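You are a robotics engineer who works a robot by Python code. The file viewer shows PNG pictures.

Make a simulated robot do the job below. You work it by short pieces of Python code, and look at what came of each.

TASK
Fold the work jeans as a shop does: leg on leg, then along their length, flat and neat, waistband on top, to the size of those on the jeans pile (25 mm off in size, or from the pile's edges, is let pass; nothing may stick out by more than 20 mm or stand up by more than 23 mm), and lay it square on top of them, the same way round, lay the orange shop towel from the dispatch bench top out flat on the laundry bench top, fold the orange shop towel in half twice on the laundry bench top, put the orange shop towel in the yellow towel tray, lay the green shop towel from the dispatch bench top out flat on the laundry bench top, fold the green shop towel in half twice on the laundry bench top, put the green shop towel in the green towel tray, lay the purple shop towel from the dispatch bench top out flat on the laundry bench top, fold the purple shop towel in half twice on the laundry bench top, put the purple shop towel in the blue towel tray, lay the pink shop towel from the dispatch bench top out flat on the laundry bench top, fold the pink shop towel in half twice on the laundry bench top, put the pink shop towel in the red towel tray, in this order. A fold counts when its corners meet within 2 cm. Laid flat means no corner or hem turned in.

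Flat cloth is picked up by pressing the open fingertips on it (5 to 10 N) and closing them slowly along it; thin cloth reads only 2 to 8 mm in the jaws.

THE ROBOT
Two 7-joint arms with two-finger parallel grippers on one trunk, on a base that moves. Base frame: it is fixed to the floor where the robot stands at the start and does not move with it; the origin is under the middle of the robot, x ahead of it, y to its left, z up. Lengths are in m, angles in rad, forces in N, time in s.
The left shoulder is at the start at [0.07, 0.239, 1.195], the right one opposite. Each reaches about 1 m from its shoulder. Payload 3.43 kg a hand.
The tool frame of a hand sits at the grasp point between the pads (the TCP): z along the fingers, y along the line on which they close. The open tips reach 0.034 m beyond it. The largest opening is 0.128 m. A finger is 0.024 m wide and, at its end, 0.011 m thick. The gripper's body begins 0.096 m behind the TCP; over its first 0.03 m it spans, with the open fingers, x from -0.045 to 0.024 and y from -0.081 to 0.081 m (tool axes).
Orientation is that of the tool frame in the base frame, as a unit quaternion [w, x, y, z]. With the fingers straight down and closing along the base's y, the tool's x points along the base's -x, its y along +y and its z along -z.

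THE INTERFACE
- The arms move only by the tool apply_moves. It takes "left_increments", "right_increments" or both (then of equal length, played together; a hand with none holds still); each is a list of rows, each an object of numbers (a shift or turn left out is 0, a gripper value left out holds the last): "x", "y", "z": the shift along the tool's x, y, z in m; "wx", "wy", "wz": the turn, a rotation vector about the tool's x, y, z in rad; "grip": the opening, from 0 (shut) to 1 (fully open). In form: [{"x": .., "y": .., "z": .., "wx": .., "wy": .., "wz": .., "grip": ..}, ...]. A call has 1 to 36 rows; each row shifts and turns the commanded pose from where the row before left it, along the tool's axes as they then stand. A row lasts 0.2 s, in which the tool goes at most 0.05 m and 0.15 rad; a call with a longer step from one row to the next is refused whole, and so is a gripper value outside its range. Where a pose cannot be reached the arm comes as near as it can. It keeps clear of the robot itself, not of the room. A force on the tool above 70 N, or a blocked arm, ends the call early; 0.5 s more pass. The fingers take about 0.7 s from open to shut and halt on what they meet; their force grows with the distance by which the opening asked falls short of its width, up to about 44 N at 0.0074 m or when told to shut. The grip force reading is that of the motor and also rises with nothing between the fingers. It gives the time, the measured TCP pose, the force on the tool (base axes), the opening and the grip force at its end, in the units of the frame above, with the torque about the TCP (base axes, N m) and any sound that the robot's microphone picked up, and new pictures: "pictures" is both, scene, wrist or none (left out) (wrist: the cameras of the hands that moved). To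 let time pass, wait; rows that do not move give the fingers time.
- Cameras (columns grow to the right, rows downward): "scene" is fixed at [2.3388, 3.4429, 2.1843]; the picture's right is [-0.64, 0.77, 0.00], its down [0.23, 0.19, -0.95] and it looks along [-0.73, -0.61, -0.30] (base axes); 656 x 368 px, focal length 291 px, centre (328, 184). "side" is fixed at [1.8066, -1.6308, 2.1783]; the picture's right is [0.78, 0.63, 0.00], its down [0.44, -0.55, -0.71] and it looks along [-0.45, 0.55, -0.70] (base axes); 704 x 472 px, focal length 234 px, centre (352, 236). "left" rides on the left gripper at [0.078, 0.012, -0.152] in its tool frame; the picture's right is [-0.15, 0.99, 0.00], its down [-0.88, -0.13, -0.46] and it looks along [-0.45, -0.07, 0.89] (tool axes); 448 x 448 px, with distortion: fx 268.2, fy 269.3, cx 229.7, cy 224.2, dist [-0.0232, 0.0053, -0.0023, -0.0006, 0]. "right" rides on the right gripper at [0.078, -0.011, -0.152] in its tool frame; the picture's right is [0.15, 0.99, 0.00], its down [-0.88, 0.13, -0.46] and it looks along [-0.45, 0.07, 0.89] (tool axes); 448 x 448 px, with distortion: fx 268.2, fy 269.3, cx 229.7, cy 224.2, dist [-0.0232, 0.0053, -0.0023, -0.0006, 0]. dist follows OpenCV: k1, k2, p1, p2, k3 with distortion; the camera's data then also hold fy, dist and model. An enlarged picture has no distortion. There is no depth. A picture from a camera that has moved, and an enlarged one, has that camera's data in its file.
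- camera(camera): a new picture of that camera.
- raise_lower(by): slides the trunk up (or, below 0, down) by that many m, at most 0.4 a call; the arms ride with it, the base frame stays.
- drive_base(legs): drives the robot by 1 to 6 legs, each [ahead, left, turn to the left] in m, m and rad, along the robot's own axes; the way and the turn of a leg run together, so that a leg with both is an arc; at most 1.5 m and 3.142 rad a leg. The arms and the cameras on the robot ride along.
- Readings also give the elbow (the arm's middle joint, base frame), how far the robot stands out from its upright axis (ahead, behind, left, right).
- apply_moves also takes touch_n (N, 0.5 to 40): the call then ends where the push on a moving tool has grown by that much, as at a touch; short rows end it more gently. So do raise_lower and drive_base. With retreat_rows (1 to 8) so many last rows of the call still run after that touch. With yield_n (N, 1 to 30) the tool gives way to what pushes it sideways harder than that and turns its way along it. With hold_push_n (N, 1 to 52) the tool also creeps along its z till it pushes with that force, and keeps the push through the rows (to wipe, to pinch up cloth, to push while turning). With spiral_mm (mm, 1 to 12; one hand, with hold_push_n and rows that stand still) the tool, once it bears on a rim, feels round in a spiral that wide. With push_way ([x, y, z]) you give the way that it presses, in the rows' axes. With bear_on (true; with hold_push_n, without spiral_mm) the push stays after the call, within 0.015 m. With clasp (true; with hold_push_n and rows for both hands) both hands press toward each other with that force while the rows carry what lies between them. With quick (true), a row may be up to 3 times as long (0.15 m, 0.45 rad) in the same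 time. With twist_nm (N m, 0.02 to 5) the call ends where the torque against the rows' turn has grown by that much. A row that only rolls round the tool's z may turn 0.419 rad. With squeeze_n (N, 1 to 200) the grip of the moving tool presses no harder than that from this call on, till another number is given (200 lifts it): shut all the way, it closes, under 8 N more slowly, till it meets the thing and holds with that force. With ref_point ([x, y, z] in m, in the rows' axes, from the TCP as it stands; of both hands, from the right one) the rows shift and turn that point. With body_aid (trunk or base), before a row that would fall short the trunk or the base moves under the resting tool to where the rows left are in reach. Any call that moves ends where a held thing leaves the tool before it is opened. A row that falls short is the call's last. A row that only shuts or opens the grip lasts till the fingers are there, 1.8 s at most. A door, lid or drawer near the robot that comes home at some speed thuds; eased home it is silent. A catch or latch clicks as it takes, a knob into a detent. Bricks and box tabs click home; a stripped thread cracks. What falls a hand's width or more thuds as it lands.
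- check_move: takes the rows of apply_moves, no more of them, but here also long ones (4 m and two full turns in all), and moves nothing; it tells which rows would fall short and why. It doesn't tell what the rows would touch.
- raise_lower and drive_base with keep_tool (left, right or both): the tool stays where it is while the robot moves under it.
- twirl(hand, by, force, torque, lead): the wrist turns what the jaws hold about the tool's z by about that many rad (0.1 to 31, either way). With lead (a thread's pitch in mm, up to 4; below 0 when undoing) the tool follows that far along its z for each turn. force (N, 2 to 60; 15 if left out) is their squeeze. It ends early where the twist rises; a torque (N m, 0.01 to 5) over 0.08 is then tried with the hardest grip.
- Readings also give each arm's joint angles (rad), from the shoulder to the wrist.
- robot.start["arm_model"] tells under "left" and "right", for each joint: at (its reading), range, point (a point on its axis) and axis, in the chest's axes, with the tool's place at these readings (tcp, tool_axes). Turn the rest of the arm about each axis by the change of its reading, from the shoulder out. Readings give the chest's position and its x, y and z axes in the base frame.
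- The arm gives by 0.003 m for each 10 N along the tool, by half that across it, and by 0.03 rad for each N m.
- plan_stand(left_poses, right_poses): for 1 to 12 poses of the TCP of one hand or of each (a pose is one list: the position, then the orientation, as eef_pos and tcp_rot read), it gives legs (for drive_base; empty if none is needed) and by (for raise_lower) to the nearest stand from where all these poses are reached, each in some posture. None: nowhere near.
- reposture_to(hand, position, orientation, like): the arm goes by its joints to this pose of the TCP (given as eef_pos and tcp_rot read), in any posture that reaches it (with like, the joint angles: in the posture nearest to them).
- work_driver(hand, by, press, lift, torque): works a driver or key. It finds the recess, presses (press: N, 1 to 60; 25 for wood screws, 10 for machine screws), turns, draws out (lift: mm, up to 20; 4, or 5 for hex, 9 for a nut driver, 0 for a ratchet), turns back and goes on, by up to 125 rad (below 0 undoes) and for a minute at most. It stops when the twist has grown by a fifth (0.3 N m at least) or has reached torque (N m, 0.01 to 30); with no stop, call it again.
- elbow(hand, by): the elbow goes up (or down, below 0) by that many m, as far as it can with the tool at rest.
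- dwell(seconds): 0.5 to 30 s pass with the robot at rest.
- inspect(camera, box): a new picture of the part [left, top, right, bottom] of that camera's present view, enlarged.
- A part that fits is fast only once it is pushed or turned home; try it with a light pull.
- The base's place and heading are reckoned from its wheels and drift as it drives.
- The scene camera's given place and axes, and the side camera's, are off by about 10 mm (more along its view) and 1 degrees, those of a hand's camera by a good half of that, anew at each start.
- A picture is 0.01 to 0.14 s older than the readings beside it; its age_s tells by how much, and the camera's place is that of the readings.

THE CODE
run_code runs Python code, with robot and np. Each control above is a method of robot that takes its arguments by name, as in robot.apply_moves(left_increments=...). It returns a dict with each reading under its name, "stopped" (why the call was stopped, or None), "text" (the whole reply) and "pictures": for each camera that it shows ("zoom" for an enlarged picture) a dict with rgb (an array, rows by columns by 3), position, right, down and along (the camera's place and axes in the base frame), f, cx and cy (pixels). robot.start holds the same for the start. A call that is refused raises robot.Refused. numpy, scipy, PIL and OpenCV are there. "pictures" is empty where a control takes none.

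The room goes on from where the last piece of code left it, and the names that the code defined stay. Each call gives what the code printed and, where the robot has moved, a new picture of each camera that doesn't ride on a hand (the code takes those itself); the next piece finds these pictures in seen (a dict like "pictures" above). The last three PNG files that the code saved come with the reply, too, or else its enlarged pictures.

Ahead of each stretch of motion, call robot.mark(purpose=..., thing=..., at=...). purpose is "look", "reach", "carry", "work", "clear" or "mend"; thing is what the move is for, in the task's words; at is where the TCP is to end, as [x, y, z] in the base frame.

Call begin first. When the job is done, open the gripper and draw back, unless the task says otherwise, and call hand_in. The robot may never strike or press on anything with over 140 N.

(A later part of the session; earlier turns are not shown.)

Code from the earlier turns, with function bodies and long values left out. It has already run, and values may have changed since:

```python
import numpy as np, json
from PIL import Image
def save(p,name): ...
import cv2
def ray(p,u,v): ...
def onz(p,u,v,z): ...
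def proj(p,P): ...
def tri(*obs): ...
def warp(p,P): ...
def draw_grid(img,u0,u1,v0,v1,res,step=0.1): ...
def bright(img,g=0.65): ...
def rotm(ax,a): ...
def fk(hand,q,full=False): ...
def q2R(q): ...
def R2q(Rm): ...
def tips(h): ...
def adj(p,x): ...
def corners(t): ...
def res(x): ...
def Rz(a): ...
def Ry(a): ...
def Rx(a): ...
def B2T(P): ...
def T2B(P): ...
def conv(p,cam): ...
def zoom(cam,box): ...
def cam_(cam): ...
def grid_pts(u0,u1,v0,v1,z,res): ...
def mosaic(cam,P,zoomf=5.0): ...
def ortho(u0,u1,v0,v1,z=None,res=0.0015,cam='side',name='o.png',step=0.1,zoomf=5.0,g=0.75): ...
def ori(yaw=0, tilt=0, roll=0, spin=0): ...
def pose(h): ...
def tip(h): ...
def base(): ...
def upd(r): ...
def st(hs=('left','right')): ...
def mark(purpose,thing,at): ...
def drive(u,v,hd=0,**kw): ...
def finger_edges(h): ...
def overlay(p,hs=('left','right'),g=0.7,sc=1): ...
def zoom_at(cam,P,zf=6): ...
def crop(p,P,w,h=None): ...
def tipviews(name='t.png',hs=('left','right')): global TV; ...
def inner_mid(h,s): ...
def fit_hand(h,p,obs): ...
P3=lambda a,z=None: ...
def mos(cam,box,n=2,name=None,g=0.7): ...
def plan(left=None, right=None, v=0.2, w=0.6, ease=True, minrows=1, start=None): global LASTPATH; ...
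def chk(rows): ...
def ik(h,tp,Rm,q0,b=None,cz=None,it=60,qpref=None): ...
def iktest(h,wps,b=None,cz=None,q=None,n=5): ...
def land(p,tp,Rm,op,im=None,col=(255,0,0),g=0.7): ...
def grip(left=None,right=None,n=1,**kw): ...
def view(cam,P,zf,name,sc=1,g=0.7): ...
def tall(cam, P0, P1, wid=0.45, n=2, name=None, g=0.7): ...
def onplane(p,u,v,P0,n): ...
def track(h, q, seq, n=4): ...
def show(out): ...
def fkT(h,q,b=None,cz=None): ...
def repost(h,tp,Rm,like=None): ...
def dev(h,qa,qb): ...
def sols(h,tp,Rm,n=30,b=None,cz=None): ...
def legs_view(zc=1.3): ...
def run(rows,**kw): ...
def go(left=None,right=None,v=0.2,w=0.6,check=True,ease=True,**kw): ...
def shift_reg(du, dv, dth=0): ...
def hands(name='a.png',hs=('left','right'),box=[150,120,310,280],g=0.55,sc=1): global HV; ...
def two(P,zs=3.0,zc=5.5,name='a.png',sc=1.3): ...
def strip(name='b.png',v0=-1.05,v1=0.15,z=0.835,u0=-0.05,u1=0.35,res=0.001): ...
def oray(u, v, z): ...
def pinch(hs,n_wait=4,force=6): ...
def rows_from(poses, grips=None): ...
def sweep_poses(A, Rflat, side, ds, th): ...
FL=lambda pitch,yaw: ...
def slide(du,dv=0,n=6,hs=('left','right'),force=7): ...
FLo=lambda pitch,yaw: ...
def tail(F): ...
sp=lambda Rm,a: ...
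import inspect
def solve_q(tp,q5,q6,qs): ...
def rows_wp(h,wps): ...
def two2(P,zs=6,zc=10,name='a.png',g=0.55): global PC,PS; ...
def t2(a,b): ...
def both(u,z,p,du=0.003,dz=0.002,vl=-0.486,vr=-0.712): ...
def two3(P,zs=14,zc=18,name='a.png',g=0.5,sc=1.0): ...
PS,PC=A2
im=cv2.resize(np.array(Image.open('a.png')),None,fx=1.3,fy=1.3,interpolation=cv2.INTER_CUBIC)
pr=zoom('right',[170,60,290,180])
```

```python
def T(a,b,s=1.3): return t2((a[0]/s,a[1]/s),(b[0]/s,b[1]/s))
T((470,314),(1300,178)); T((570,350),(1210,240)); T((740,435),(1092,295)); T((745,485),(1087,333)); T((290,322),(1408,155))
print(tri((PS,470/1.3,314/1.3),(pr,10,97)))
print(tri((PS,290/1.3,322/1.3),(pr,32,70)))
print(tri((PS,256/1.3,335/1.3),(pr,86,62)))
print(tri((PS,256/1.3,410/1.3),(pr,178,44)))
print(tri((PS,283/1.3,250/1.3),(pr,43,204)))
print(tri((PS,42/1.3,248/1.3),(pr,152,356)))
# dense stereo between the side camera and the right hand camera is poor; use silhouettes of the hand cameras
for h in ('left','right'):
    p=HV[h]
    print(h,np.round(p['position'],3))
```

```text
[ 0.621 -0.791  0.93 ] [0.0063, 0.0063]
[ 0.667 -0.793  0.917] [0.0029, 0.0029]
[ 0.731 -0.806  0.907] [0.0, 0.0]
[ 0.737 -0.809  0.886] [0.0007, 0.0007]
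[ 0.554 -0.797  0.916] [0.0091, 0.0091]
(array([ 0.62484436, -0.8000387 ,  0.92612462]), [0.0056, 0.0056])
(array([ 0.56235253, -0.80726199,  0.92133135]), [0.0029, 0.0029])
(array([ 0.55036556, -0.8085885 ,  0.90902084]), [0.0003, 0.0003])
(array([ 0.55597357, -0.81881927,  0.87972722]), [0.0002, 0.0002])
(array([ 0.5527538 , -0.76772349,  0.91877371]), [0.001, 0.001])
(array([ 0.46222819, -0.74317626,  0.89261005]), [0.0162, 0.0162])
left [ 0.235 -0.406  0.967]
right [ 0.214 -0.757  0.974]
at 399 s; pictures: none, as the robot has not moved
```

```python
def hmap(u0,u1,v0,v1,zs,ps,res=0.002,win=15,name='hm.png'):
    from scipy.ndimage import uniform_filter as uf, gaussian_filter as gf
    sc=[]
    for z in zs:
        P=grid_pts(u0,u1,v0,v1,z,res); ims=[]
        for p in ps:
            a,m=warp(p,P); g=np.log(a.astype(float).mean(2)+10); g=gf(g,1.5); ims.append(g-gf(g,10))
        a,b=ims[:2]; w=win/2.5
        ma,mb=gf(a,w),gf(b,w); n=(gf(a*b,w)-ma*mb)/np.sqrt((gf(a*a,w)-ma**2+1e-5)*(gf(b*b,w)-mb**2+1e-5)); sc.append(n)
    sc=np.array(sc); k=sc.argmax(0); return np.array(zs)[k],sc.max(0)
def packet_heights():
    P=np.array([0.59,-0.62,0.9]); ps=[zoom_at('side',P,8),zoom_at('scene',P,10)]
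    H,C=hmap(0.44,0.76,-0.84,-0.42,np.arange(0.875,0.94,0.002),ps)
    print('u\\v  '+' '.join('%6.2f'%(-0.42-j*0.002) for j in range(15,200,15)))
    for i in range(15,150,15): print('%.2f '%(0.76-i*0.002)+' '.join(('%6.3f'%H[i,j] if C[i,j]>0.55 else '     .') for j in range(15,200,15)))
packet_heights()
```

```text
u\v   -0.45  -0.48  -0.51  -0.54  -0.57  -0.60  -0.63  -0.66  -0.69  -0.72  -0.75  -0.78  -0.81
0.73      .      .      .      .      .  0.883  0.883  0.881      .      .      .  0.883  0.885
0.70  0.911      .      .  0.903  0.907  0.909  0.883  0.903  0.903      .      .      .  0.905
0.67  0.909  0.911  0.899  0.903  0.907  0.909  0.909  0.903  0.903      .      .      .      .
0.64      .      .  0.899  0.905  0.909  0.909  0.911  0.913      .  0.875      .  0.911  0.911
0.61  0.911  0.929  0.903      .  0.909  0.907  0.907  0.893  0.909  0.911  0.919  0.911  0.911
0.58      .      .  0.903  0.919  0.911  0.911  0.907  0.907  0.909      .  0.875  0.877  0.895
0.55  0.909  0.907  0.905  0.921  0.921  0.917  0.917      .  0.917      .      .      .      .
0.52      .  0.909  0.917      .  0.921  0.921  0.919      .  0.921  0.919      .      .      .
0.49      .      .      .  0.897  0.905  0.919      .  0.939      .  0.919  0.903  0.887  0.923
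at 399 s; pictures: 722_zoom.png, 723_zoom.png
```

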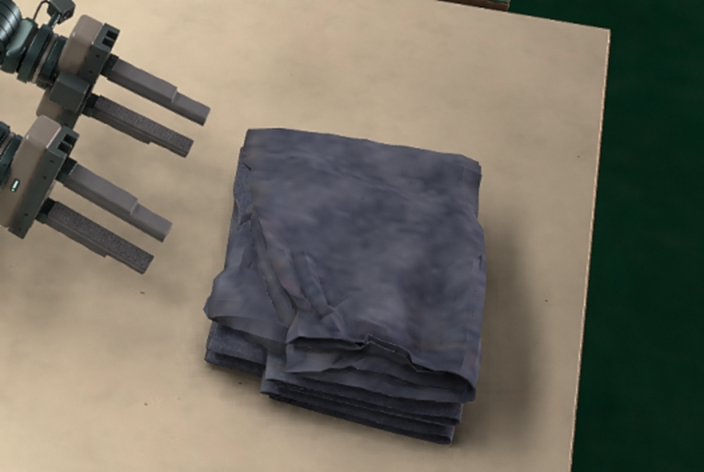

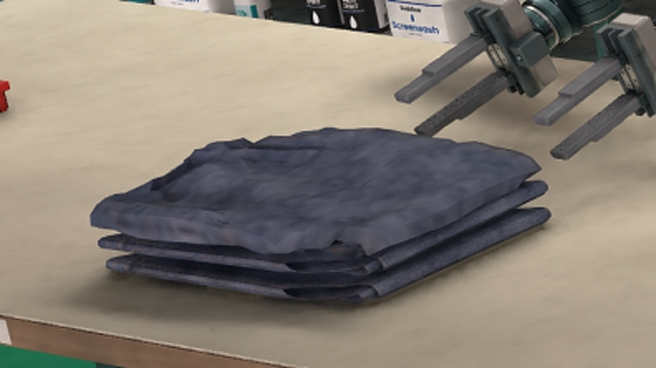

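```python
mark('work','work jeans',(0.69,-0.795,0.965))
go(left=[((0.42,-0.50,0.99),FLo(10,-3),0.10),((0.50,-0.54,1.015),FLo(7,-3),0.128),((0.585,-0.56,1.005),FLo(6,-3),0.128)],
   right=[((0.43,-0.72,1.0),FL(11,-5),0.10),((0.56,-0.76,1.025),FL(8,-2),0.128),((0.695,-0.778,1.015),FL(7,0),0.128)],v=0.2)
go(left=[((0.585,-0.56,0.985),None,None)],right=[((0.695,-0.795,0.985),None,None)],v=0.06)
st()
two2(np.array([0.58,-0.66,0.90]),zs=8,zc=11)
```

```text
left tip [ 0.585 -0.558  0.986] z [ 0.99 -0.06 -0.11] y [0.11 0.   0.99] F [ 0.3 -0.1  1.1] open 0.1278 gf 0.0 q [0.45, -0.19, -0.21, 1.36, -0.54, -0.42, -1.12] elb [-0.01 -0.46  0.96]
right tip [ 0.694 -0.794  0.985] z [ 0.99  0.   -0.12] y [-0.12  0.01 -0.99] F [ 0.2 -0.4  1.3] open 0.128 gf 0.1 q [0.96, 0.31, -1.16, 0.96, -0.63, -0.59, 0.14] elb [ 0.13 -0.96  1.1 ]
base [-0.289 -0.618  0.008] chest z 1.3239 t 402.8
at 403 s; pictures: scene, side, a.png
```

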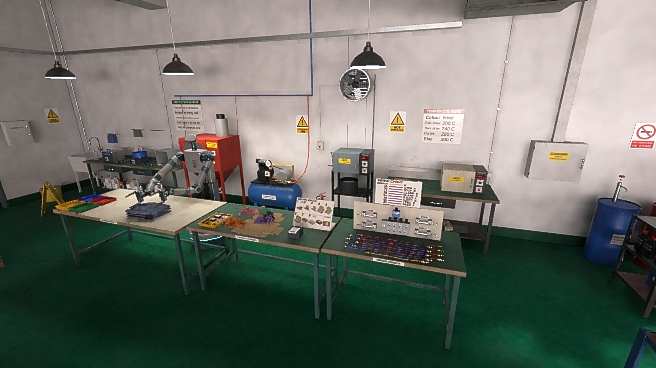

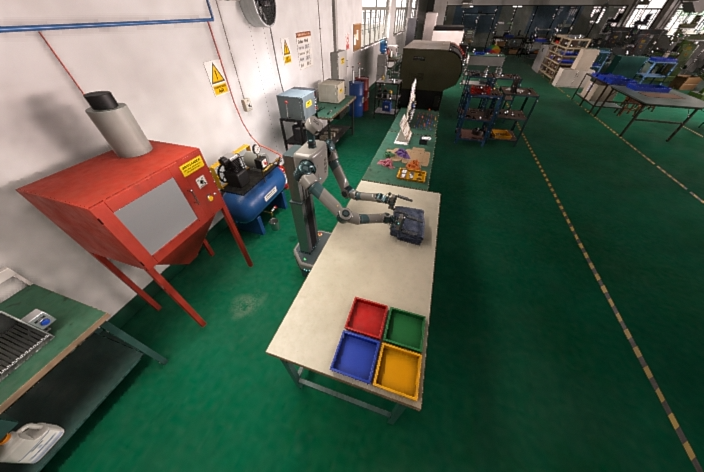

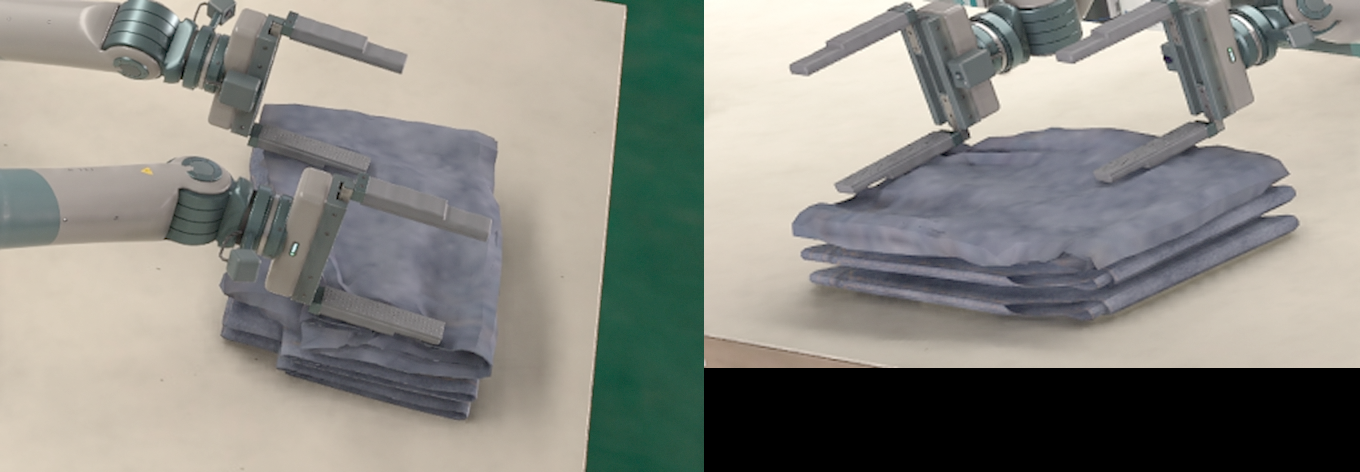

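```python
r=go(left=[((0.585,-0.56,0.955),FLo(4,-3),None)],right=[((0.695,-0.797,0.955),FL(4,0),None)],v=0.03,touch_n=7,ease=False)
print(r['stopped']); st()
two2(np.array([0.58,-0.66,0.90]),zs=8,zc=11,name='b.png')
upd(robot.dwell(seconds=1.0))
go(left=[((0.58,-0.56,1.0),FLo(5,-3),None),((0.575,-0.60,1.012),FLo(5,-3),None)],right=[((0.69,-0.797,1.0),FL(5,0),None),((0.62,-0.797,1.02),FL(5,0),None)],v=0.12)
two2(np.array([0.58,-0.66,0.90]),zs=8,zc=11)
hands('h.png',box=[60,0,448,388],g=0.5,sc=1.6)
```

```text
STOPPED: stopped in row 5 (left hand): the force on the tool changed by as much as was asked; the commanded pose now lies on the row's line, as far along as the tool got
  >> stopped in row 5 (left hand) the force on the tool changed by as much as was asked; the commanded pose now lies on the row's line, as far along as the tool got
stopped in row 5 (left hand): the force on the tool changed by as much as was asked; the commanded pose now lies on the row's line, as far along as the tool got
left tip [ 0.585 -0.56   0.973] z [ 1.   -0.05 -0.08] y [ 0.08 -0.01  1.  ] F [-1.   1.4  7.3] open 0.1272 gf 0.0 q [0.44, -0.18, -0.22, 1.31, -0.67, -0.36, -0.98] elb [-0.01 -0.46  0.96]
right tip [ 0.696 -0.796  0.971] z [ 1.   0.  -0.1] y [-0.1   0.01 -1.  ] F [-1.5  0.3  3.6] open 0.1276 gf 0.1 q [0.94, 0.28, -1.14, 0.88, -0.77, -0.55, 0.25] elb [ 0.13 -0.94  1.09]
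base [-0.289 -0.618  0.008] chest z 1.3246 t 404.4
at 408 s; pictures: scene, side, b.png, a.png, h.png
```

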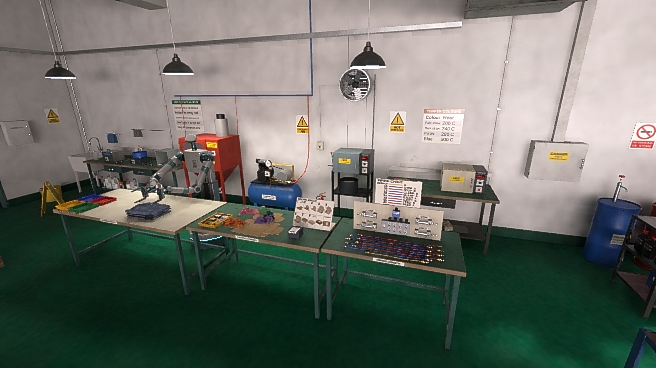

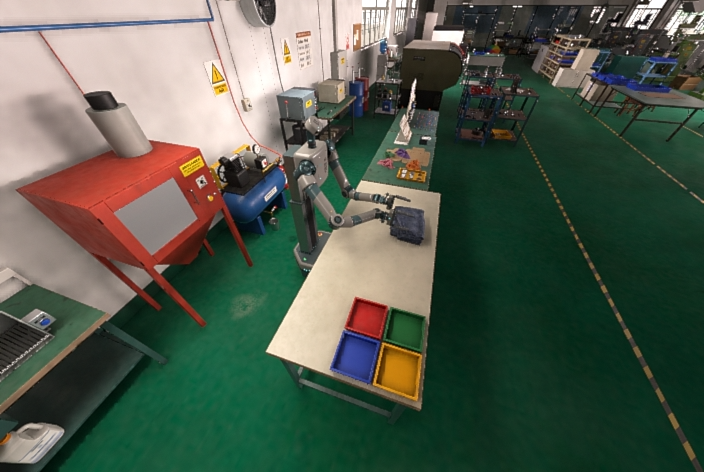

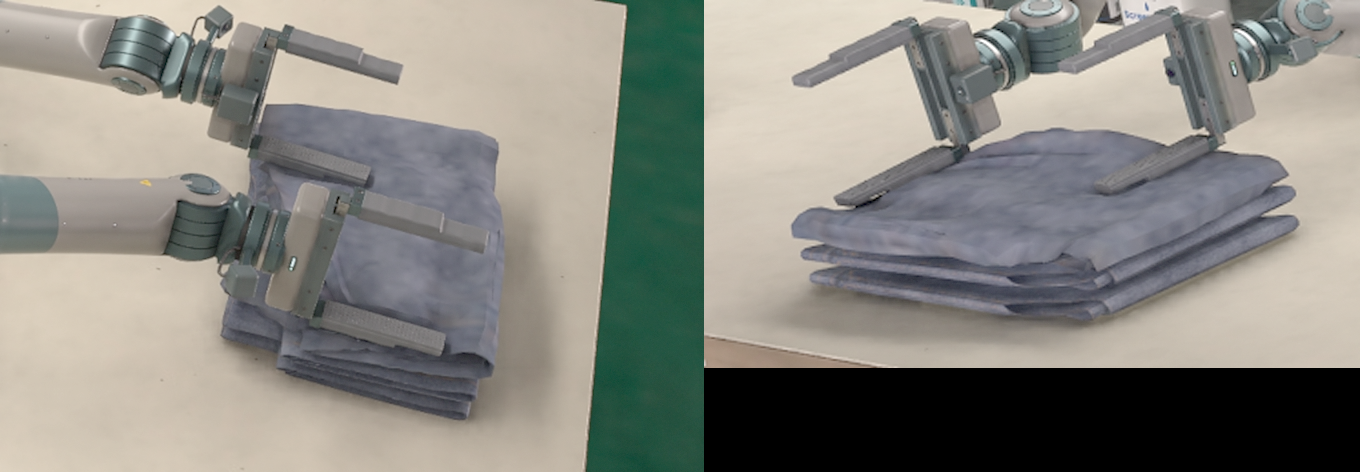

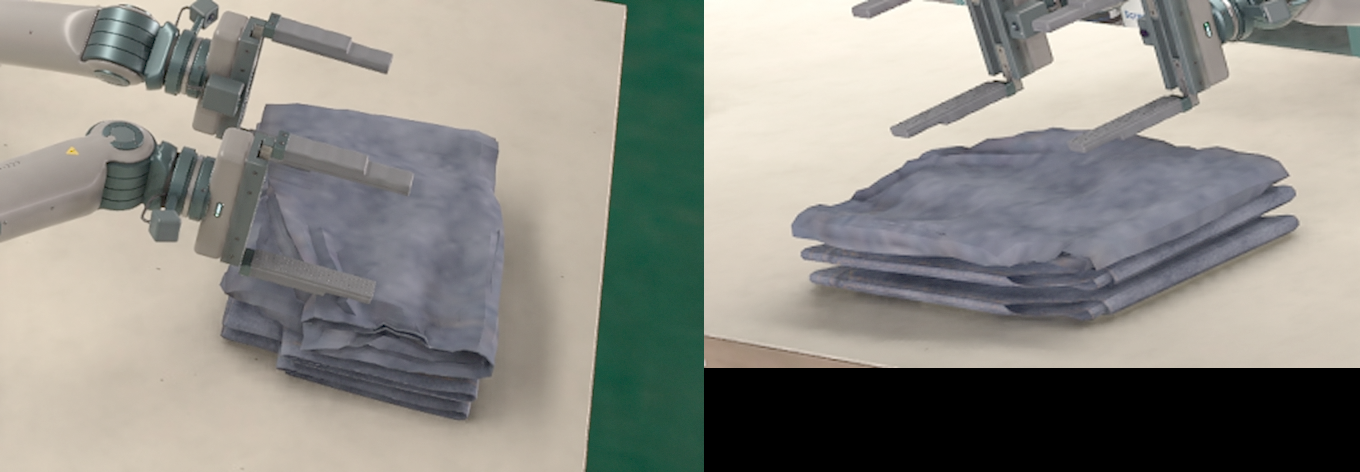

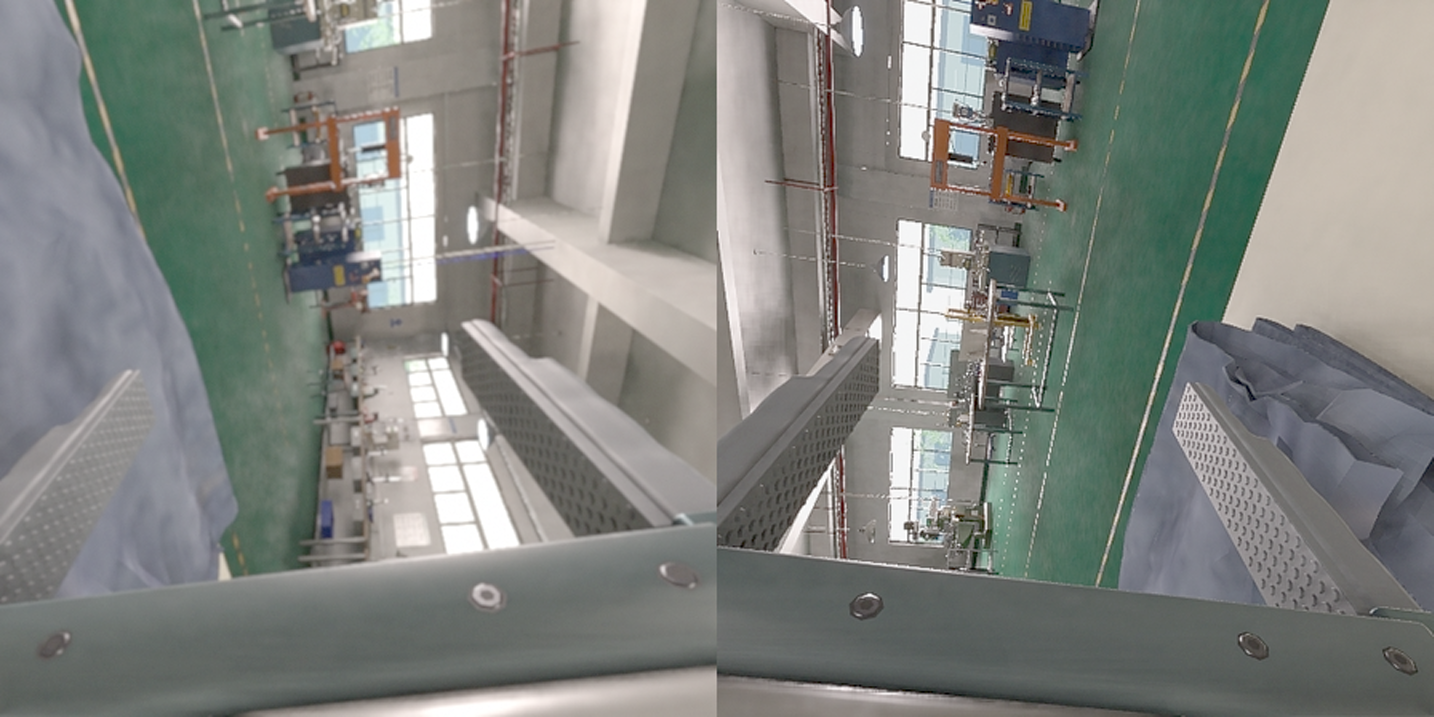

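```python
PS=zoom_at('side',np.array([0.62,-0.78,0.90]),18); pr=zoom('right',[290,160,448,318])
a=cv2.resize(bright(PS['rgb'],0.5),None,fx=1.3,fy=1.3,interpolation=cv2.INTER_CUBIC); Image.fromarray(a).save('a.png')
Image.fromarray(cv2.resize(bright(pr['rgb'],0.5),None,fx=2,fy=2,interpolation=cv2.INTER_CUBIC)).save('h.png')
```

```text
at 408 s; pictures: a.png, h.png
```

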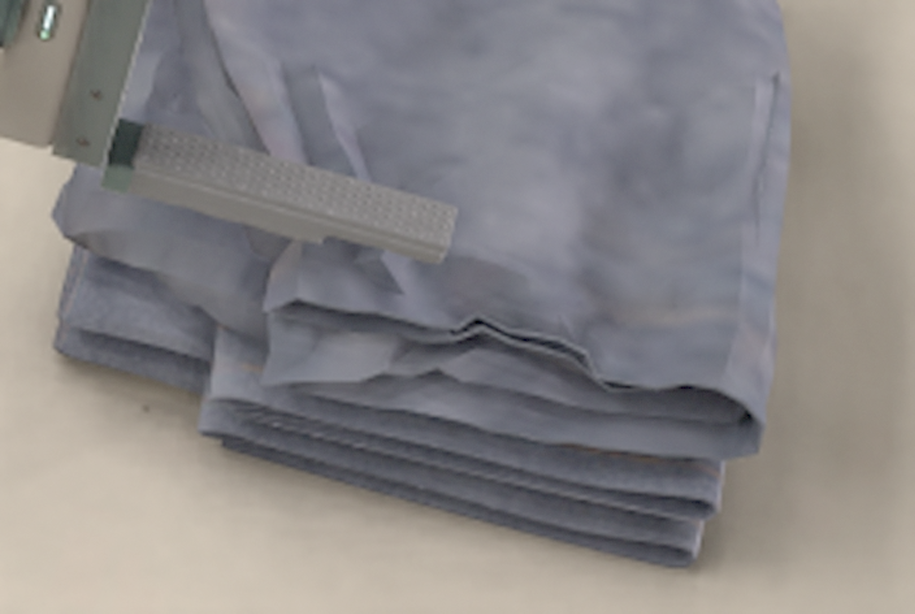

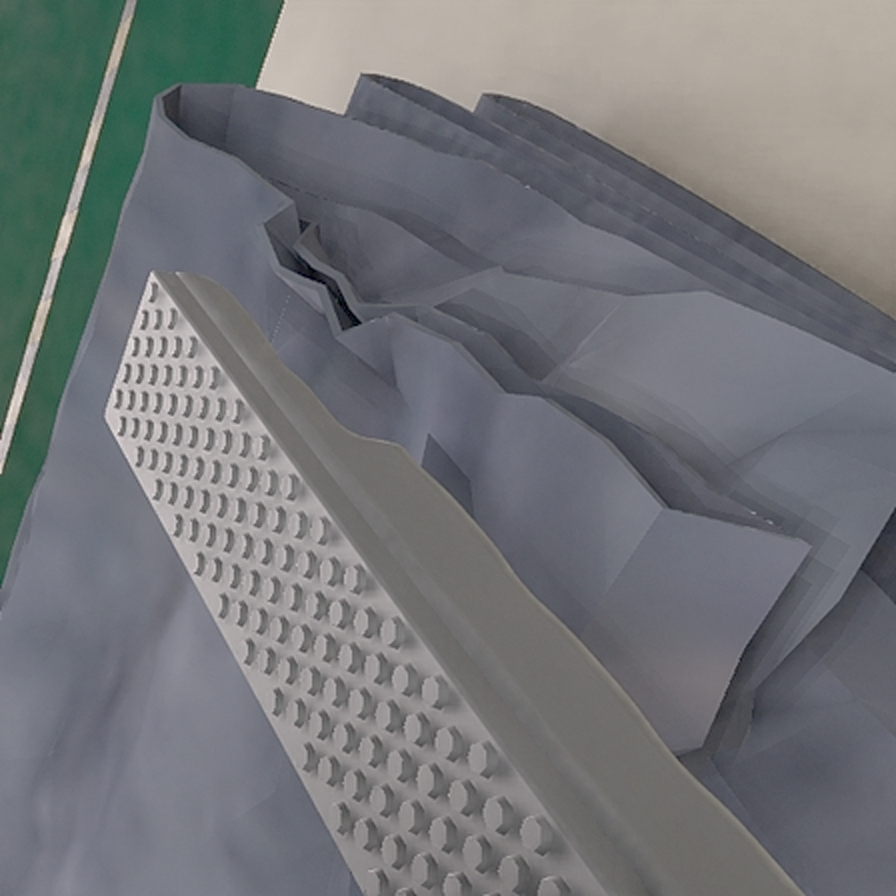

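```python
def TT(a,b): 
    X,e=tri((PS,a[0]/1.3,a[1]/1.3),(pr,b[0]/2,b[1]/2)); print(np.round(X,3),e)
TT((476,317),(340,333)); TT((587,350),(263,224)); TT((300,303),(668,510)); TT((264,310),(810,543)); TT((756,410),(156,98)); TT((760,452),(243,86))
packet_heights()
```

```text
[ 0.627 -0.795  0.914] [0.0016, 0.0016]
[ 0.67  -0.796  0.908] [0.0003, 0.0003]
[ 0.563 -0.804  0.911] [0.0016, 0.0016]
[ 0.55  -0.808  0.906] [0.001, 0.001]
[ 0.734 -0.801  0.903] [0.0019, 0.0019]
[ 0.739 -0.804  0.883] [0.0002, 0.0002]
u\v   -0.45  -0.48  -0.51  -0.54  -0.57  -0.60  -0.63  -0.66  -0.69  -0.72  -0.75  -0.78  -0.81
0.73      .      .      .  0.915      .  0.883  0.883  0.937  0.881  0.911      .      .  0.885
0.70      .      .      .  0.903  0.907  0.909  0.885  0.901  0.901      .      .      .      .
0.67  0.909      .  0.899  0.903  0.907  0.911  0.911  0.905  0.903  0.901      .  0.887      .
0.64      .  0.939  0.899  0.877  0.909      .  0.911  0.913      .  0.911      .  0.903  0.907
0.61  0.911      .  0.901      .  0.937  0.905  0.907      .  0.911  0.933  0.933      .      .
0.58      .      .  0.901      .      .  0.907      .  0.907  0.909      .      .  0.875  0.911
0.55  0.907  0.907  0.881      .  0.897  0.923  0.927      .  0.917  0.917  0.929      .      .
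0.52      .  0.907      .      .      .      .      .  0.937  0.921      .      .      .      .
0.49      .      .  0.903  0.903      .      .      .      .  0.921      .      .  0.901  0.881
at 408 s; pictures: 745_zoom.png, 746_zoom.png
```

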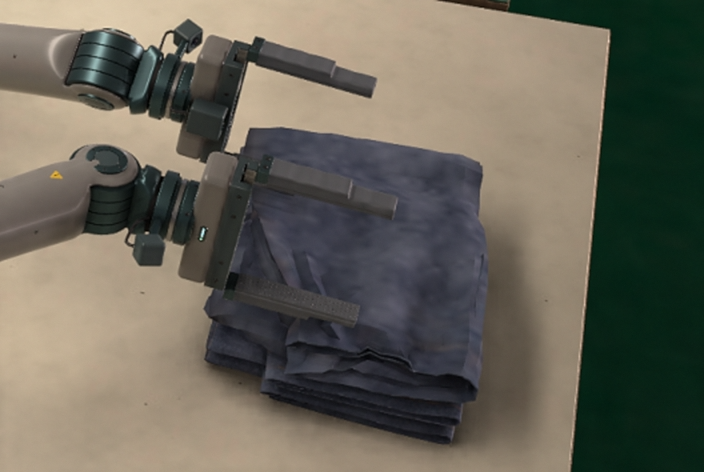

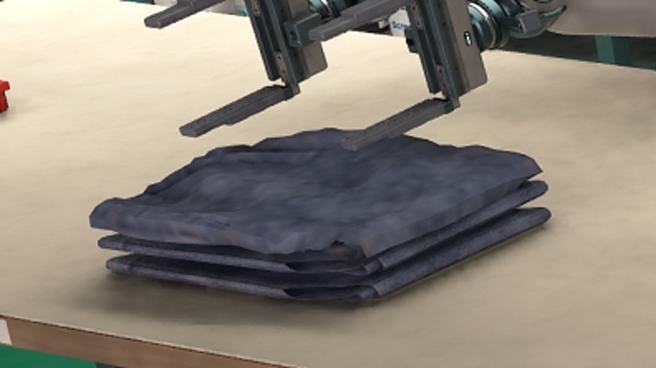

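```python
mark('work','work jeans',(0.58,-0.74,0.97))
go(left=[((0.575,-0.60,0.992),FLo(4,-3),None)],right=[((0.60,-0.76,1.012),FL(4,0),None),((0.585,-0.745,0.992),FL(4,0),None)],v=0.1)
r=go(left=[((0.575,-0.605,0.955),FLo(4,-3),None)],right=[((0.585,-0.745,0.955),FL(4,0),None)],v=0.03,touch_n=10,ease=False)
st()
upd(robot.dwell(seconds=1.0))
go(left=[((0.575,-0.605,1.01),FLo(4,-3),None),((0.575,-0.65,1.012),FLo(4,-3),None),((0.575,-0.672,0.992),FLo(4,-3),None)],right=[((0.58,-0.75,1.015),FL(4,0),None),((0.52,-0.80,1.04),FL(8,0),None),((0.45,-0.83,1.05),FL(12,0),None)],v=0.14)
r=go(left=[((0.575,-0.675,0.955),FLo(4,-3),None)],v=0.03,touch_n=10,ease=False)
st(['left'])
upd(robot.dwell(seconds=1.0))
mark('clear','work jeans',(0.42,-0.55,1.05))
go(left=[((0.572,-0.672,1.01),FLo(4,-3),None),((0.42,-0.56,1.05),FLo(12,-3),None)],v=0.16)
two2(np.array([0.58,-0.64,0.90]),zs=8,zc=11)
packet_heights()
ortho(0.35,0.85,-0.92,-0.35,z=0.89,res=0.0007,name='o.png',step=0.05)
```

```text
STOPPED: stopped in row 7 (right hand): the force on the tool changed by as much as was asked; the commanded pose now lies on the row's line, as far along as the tool got
  >> stopped in row 7 (right hand) the force on the tool changed by as much as was asked; the commanded pose now lies on the row's line, as far along as the tool got
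left tip [ 0.576 -0.604  0.973] z [ 1.   -0.05 -0.07] y [ 0.07 -0.01  1.  ] F [-1.5  1.5  6.1] open 0.1272 gf 0.0 q [0.46, -0.17, -0.37, 1.27, -0.92, -0.43, -0.65] elb [-0.01 -0.46  0.96]
right tip [ 0.586 -0.744  0.974] z [ 1.    0.   -0.07] y [-0.07  0.   -1.  ] F [-0.5  0.2  5.6] open 0.1275 gf 0.1 q [0.79, 0.39, -1.18, 1.38, -0.69, -0.89, 0.07] elb [ 0.08 -0.99  1.05]
base [-0.289 -0.618  0.008] chest z 1.325 t 411.2
STOPPED: stopped in row 6 (left hand): the force on the tool changed by as much as was asked; the commanded pose now lies on the row's line, as far along as the tool got
  >> stopped in row 6 (left hand) the force on the tool changed by as much as was asked; the commanded pose now lies on the row's line, as far along as the tool got
left tip [ 0.576 -0.673  0.973] z [ 1.   -0.05 -0.07] y [ 0.07 -0.01  1.  ] F [-1.9  2.7  6.9] open 0.1274 gf 0.1 q [0.55, -0.19, -0.57, 1.14, -1.08, -0.58, -0.36] elb [ 0.02 -0.47  0.98]
base [-0.289 -0.618  0.008] chest z 1.3257 t 416.3
u\v   -0.45  -0.48  -0.51  -0.54  -0.57  -0.60  -0.63  -0.66  -0.69  -0.72  -0.75  -0.78  -0.81
0.73      .      .      .      .      .  0.883  0.883  0.883  0.879      .      .      .  0.893
0.70  0.927      .      .  0.905  0.907  0.907  0.885  0.901  0.899      .  0.897      .      .
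0.67  0.911  0.911  0.899  0.903  0.907  0.911  0.909  0.907  0.903  0.901  0.899  0.887      .
0.64      .      .  0.899  0.905  0.909  0.909  0.911  0.913      .  0.911  0.917  0.903  0.905
0.61  0.911      .  0.901      .  0.907  0.907  0.907  0.893  0.911  0.911  0.915  0.903      .
0.58      .      .  0.903  0.911  0.909  0.909  0.907  0.907  0.907  0.909      .  0.875  0.911
0.55  0.909  0.907  0.903  0.917  0.917  0.911  0.911      .      .      .      .      .      .
0.52      .  0.907  0.911      .  0.915  0.913  0.913  0.913  0.915  0.915      .      .      .
0.49      .      .      .  0.889  0.893  0.907  0.907  0.931  0.937  0.915  0.899      .      .
at 420 s; pictures: scene, side, a.png, o.png
```

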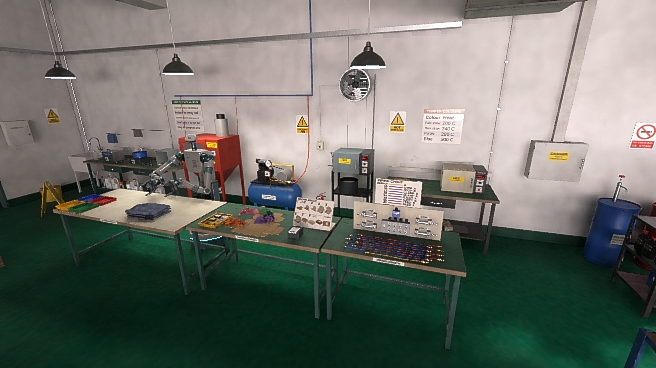

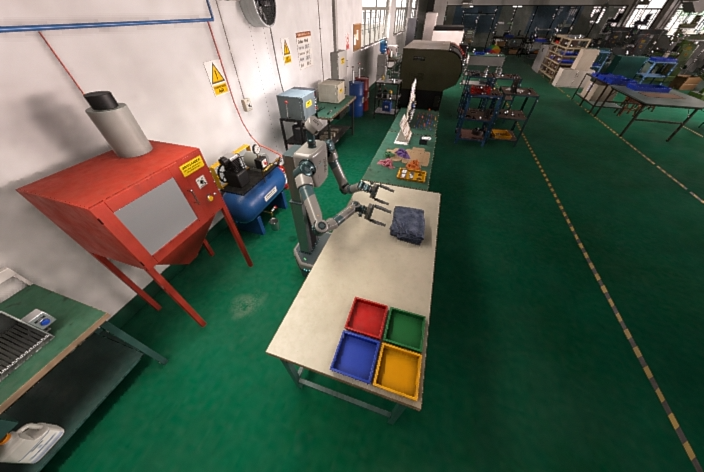

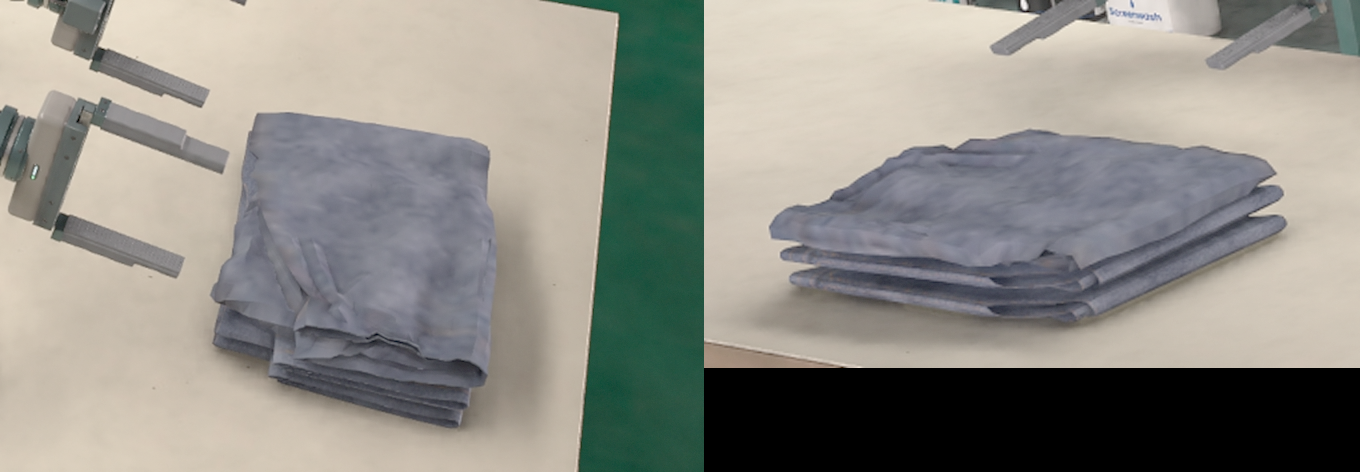

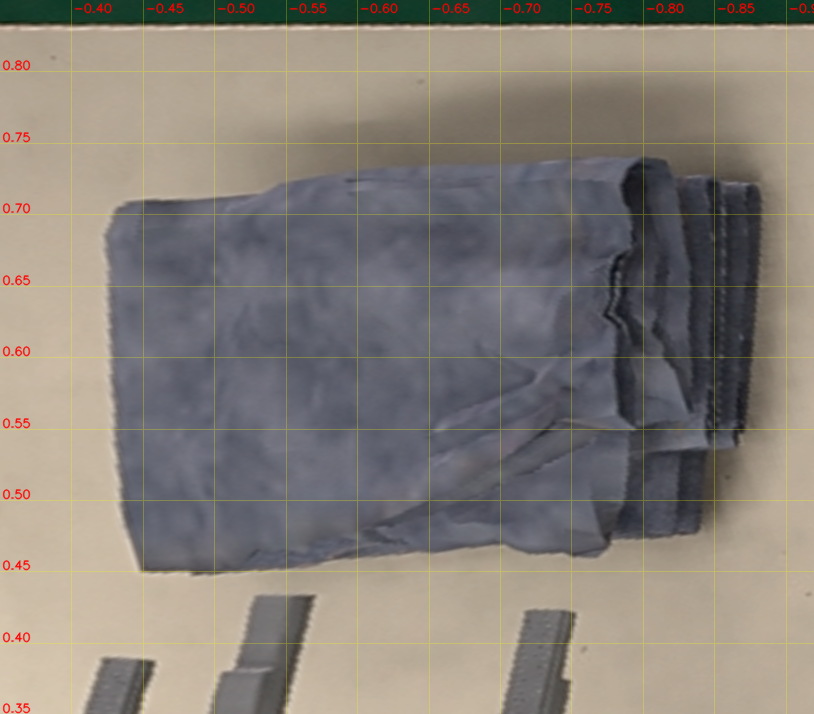

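```python
ortho(0.0,0.75,0.1,1.0,z=0.83,res=0.0008,name='o.png',step=0.05,zoomf=6)
ortho(0.0,0.75,0.1,1.0,z=0.83,res=0.0008,name='o2.png',step=0.05,cam='scene',zoomf=6)
two2(np.array([0.51,0.52,0.84]),zs=20,zc=20,g=0.6)
im=cv2.resize(np.array(Image.open('a.png')),None,fx=1.3,fy=1.3,interpolation=cv2.INTER_CUBIC); Image.fromarray(im).save('a.png')
```

```text
at 420 s; pictures: o.png, o2.png, a.png
```

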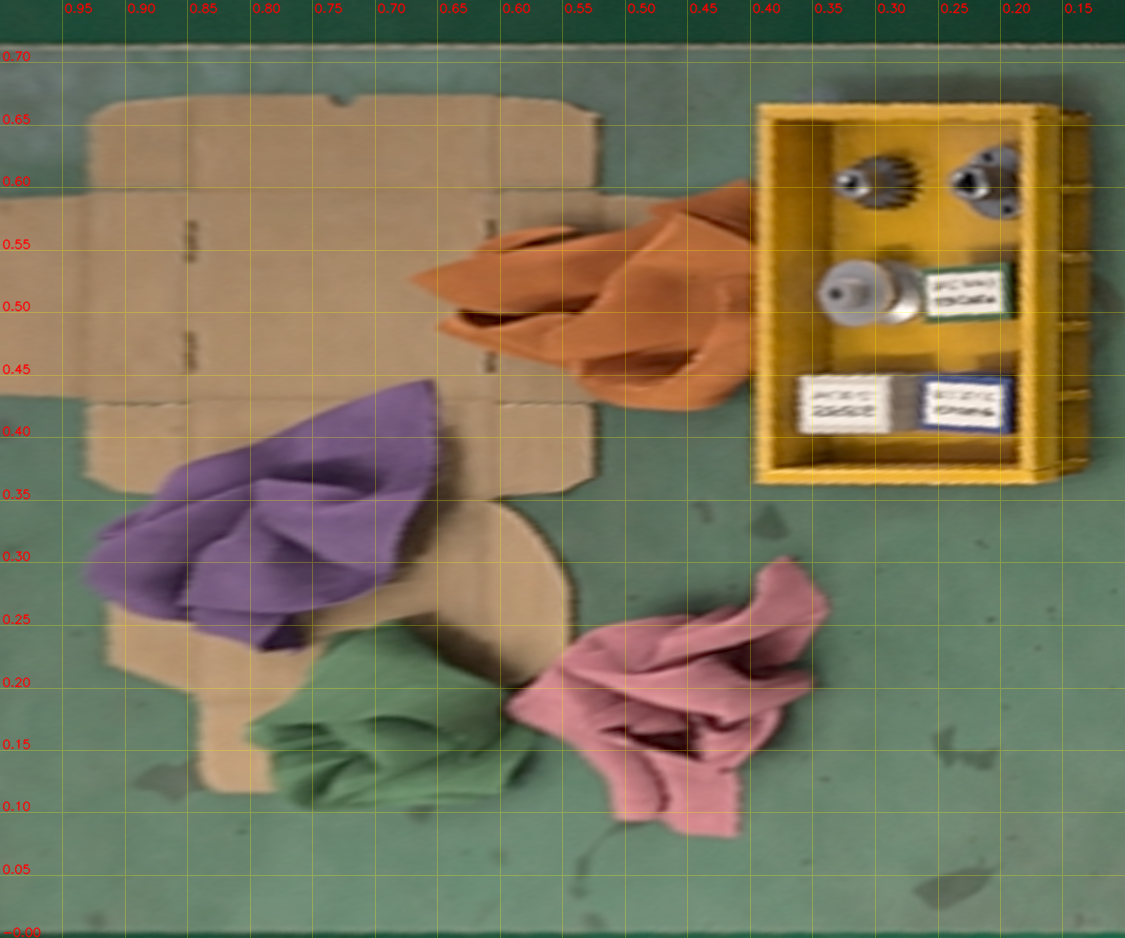

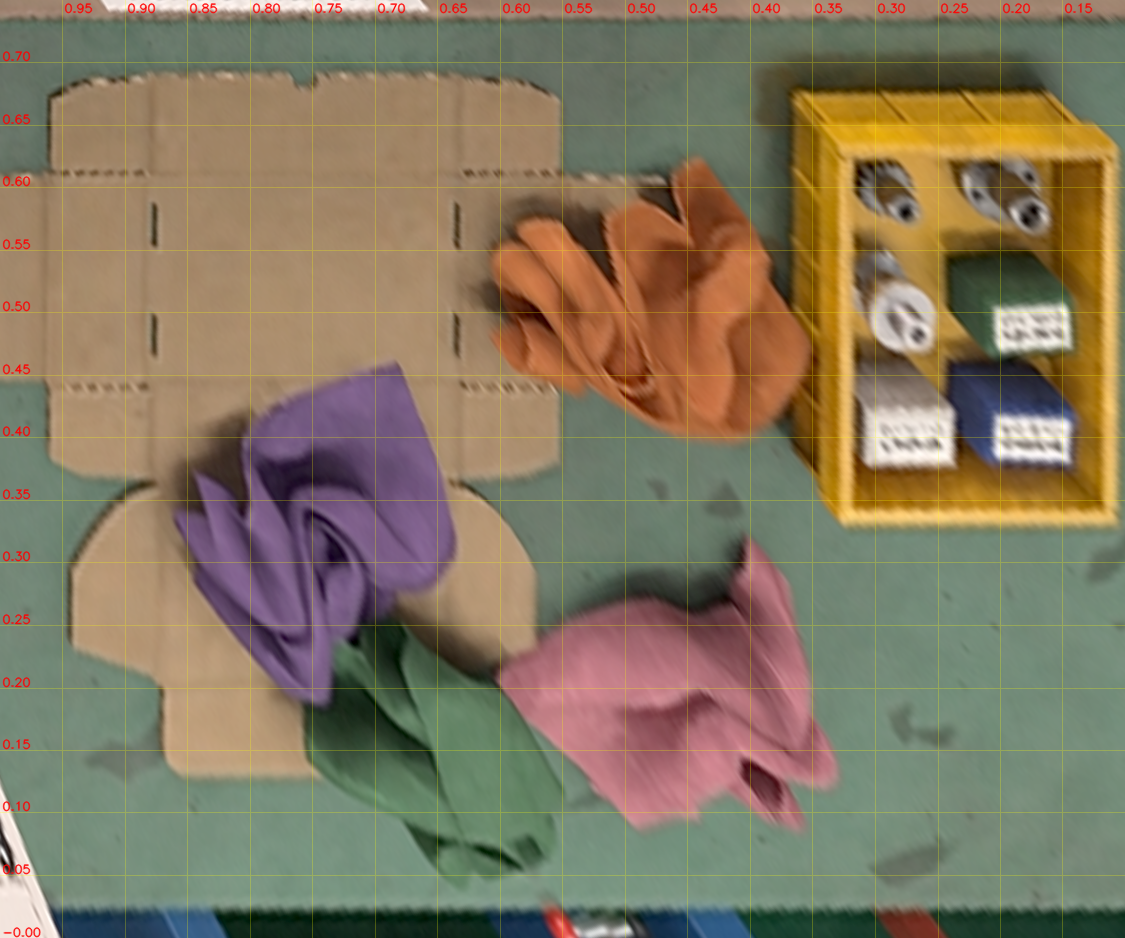

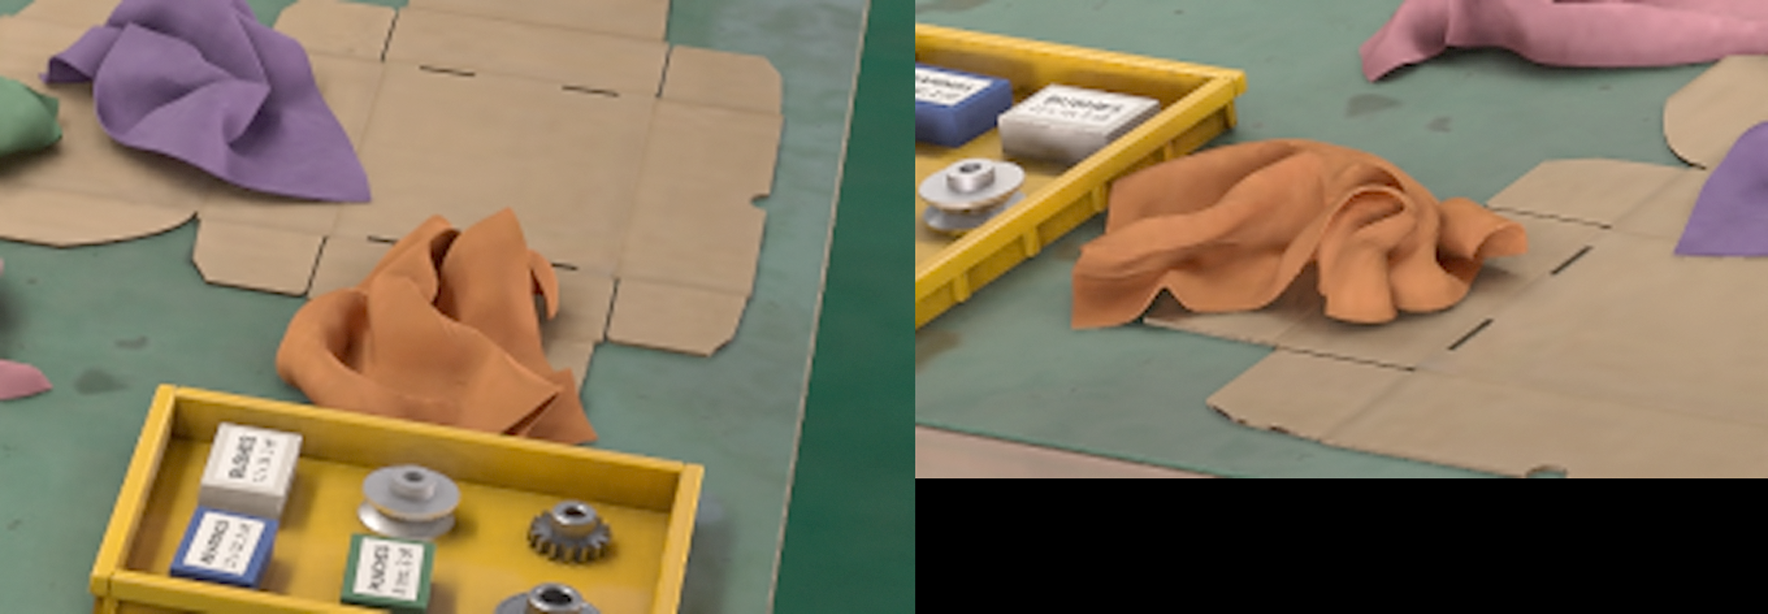

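```python
st()
b=base()
for Lp in [[((0.36,-0.36,1.06),FLo(25,-15),0.06),((0.33,-0.30,1.04),FLo(55,-10),0.05)],[((0.36,-0.30,1.06),FLo(20,0),0.06),((0.33,-0.30,1.04),FLo(60,0),0.05)],[((0.36,-0.36,1.06),FLo(25,-15),0.06),((0.33,-0.30,1.04),FLo(55,-10),0.05),((0.33,-0.30,0.95),FLo(90,0),0.05)],[((0.33,-0.33,1.04),ori(-30,45),0.05),((0.33,-0.33,0.95),ori(0,0),0.05)]]:
    print(chk(plan(left=Lp))['text'][:260])
print(chk(plan(right=[((0.26,-0.86,1.05),FL(50,10),0.05)]))['text'][:200])
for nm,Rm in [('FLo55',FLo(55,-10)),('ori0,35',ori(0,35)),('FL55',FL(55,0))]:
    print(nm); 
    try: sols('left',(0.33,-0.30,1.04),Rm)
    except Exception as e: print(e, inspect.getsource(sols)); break
```

```text
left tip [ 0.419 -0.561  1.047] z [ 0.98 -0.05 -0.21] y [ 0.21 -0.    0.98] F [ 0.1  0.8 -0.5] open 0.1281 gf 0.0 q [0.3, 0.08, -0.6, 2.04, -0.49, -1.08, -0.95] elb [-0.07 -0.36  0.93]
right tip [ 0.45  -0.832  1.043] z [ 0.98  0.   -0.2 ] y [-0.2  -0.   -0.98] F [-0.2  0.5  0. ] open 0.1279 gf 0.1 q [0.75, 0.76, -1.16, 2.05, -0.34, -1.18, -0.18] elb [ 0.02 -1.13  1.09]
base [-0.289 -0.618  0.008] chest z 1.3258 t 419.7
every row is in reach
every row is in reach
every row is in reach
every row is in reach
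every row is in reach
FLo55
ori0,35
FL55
at 420 s; pictures: scene, side
```

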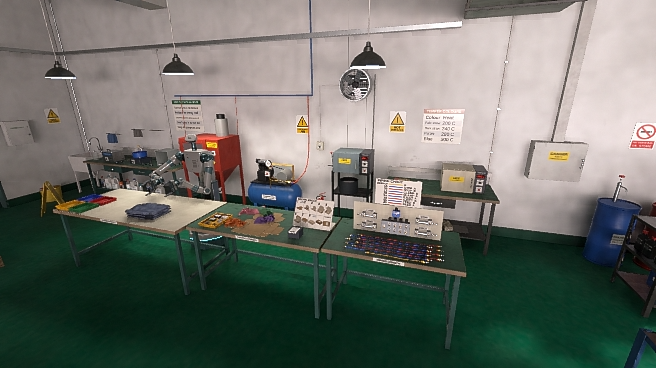

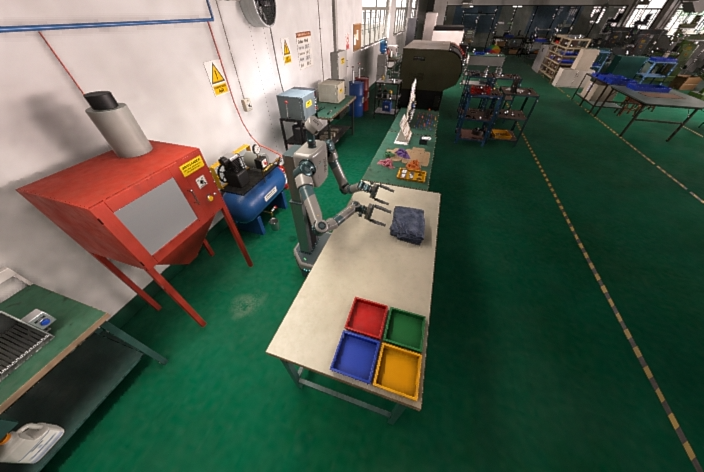

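```python
p=zoom_at('scene',np.array([0.2,0.3,0.35]),4); im=bright(p['rgb'],0.45).copy()
def line3(im,p,A,B,c=(255,0,0)):
    a,b=proj(p,A),proj(p,B); cv2.line(im,tuple(int(x) for x in a),tuple(int(x) for x in b),c,1,cv2.LINE_AA)
line3(im,p,(0.05,-1.8,0),(0.05,1.5,0)); line3(im,p,(0.0,0.05,0),(0.0,0.05,0.8),(255,255,0))
Image.fromarray(cv2.resize(im,None,fx=2,fy=2,interpolation=cv2.INTER_CUBIC)).save('a.png')
```

```text
at 420 s; pictures: a.png
```

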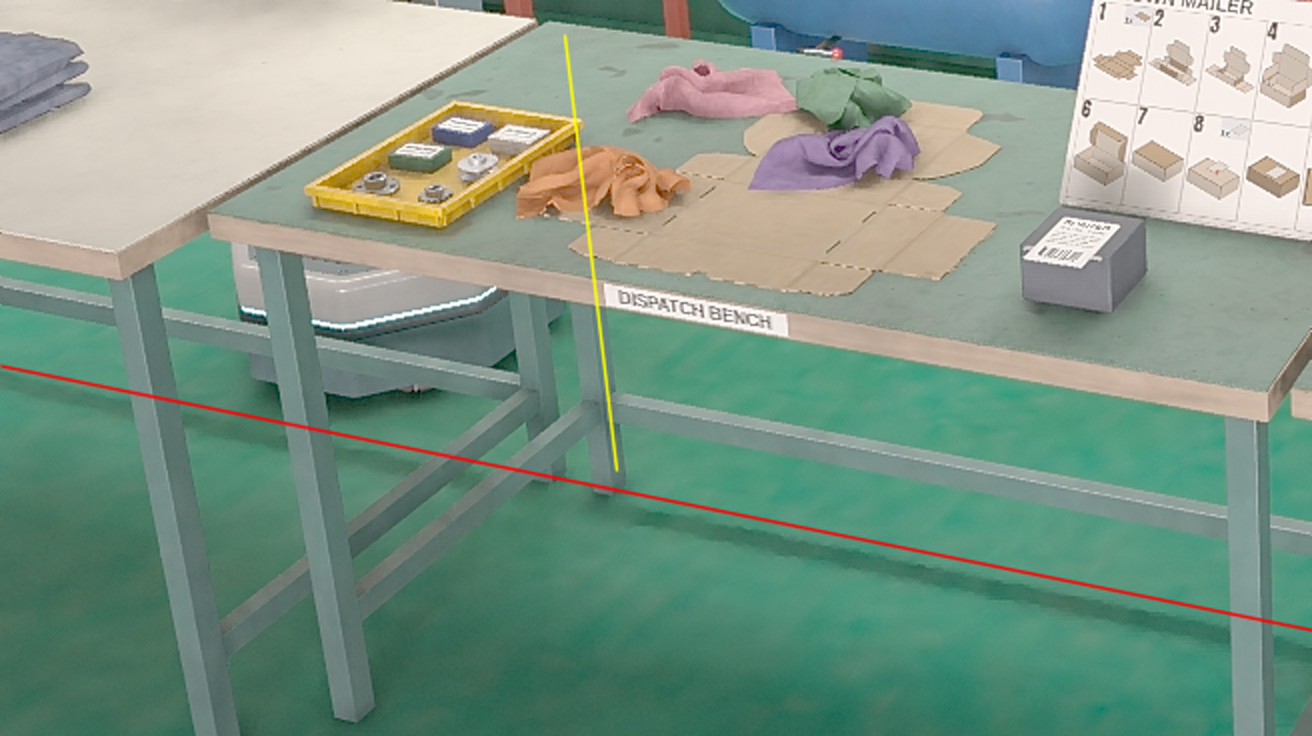

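```python
mark('reach','orange shop towel',(0.57,0.43,0.86))
r=drive(-0.30,0.27,0); print(r['stopped'])
go(left=[((0.43,0.44,1.05),FLo(35,-10),0.09),((0.50,0.49,0.98),FLo(65,-5),0.07)],right=[((0.36,0.03,1.05),FL(30,10),0.09),((0.28,0.02,1.05),FL(45,20),0.06)],v=0.25,w=0.7)
st()
hands('h.png',hs=('left',),box=[0,0,448,448],g=0.6,sc=2)
tipviews('t.png')
```

```text
None
left tip [0.499 0.492 0.98 ] z [ 0.42 -0.04 -0.91] y [ 0.9  -0.08  0.42] F [-0.7 -0.1  0.1] open 0.07 gf 0.1 q [0.83, 0.3, -0.43, 1.48, 0.46, -1.72, -1.25] elb [0.1  0.62 1.07]
right tip [0.277 0.022 1.051] z [ 0.67  0.24 -0.71] y [-0.66 -0.24 -0.71] F [ 0.6 -0.6 -0.3] open 0.06 gf 0.1 q [1.01, 1.14, -1.2, 2.44, 0.66, -1.17, -0.56] elb [-0.05 -0.35  1.23]
base [-0.295  0.271 -0.004] chest z 1.3264 t 427.1
at 427 s; pictures: scene, side, h.png, t.png
```

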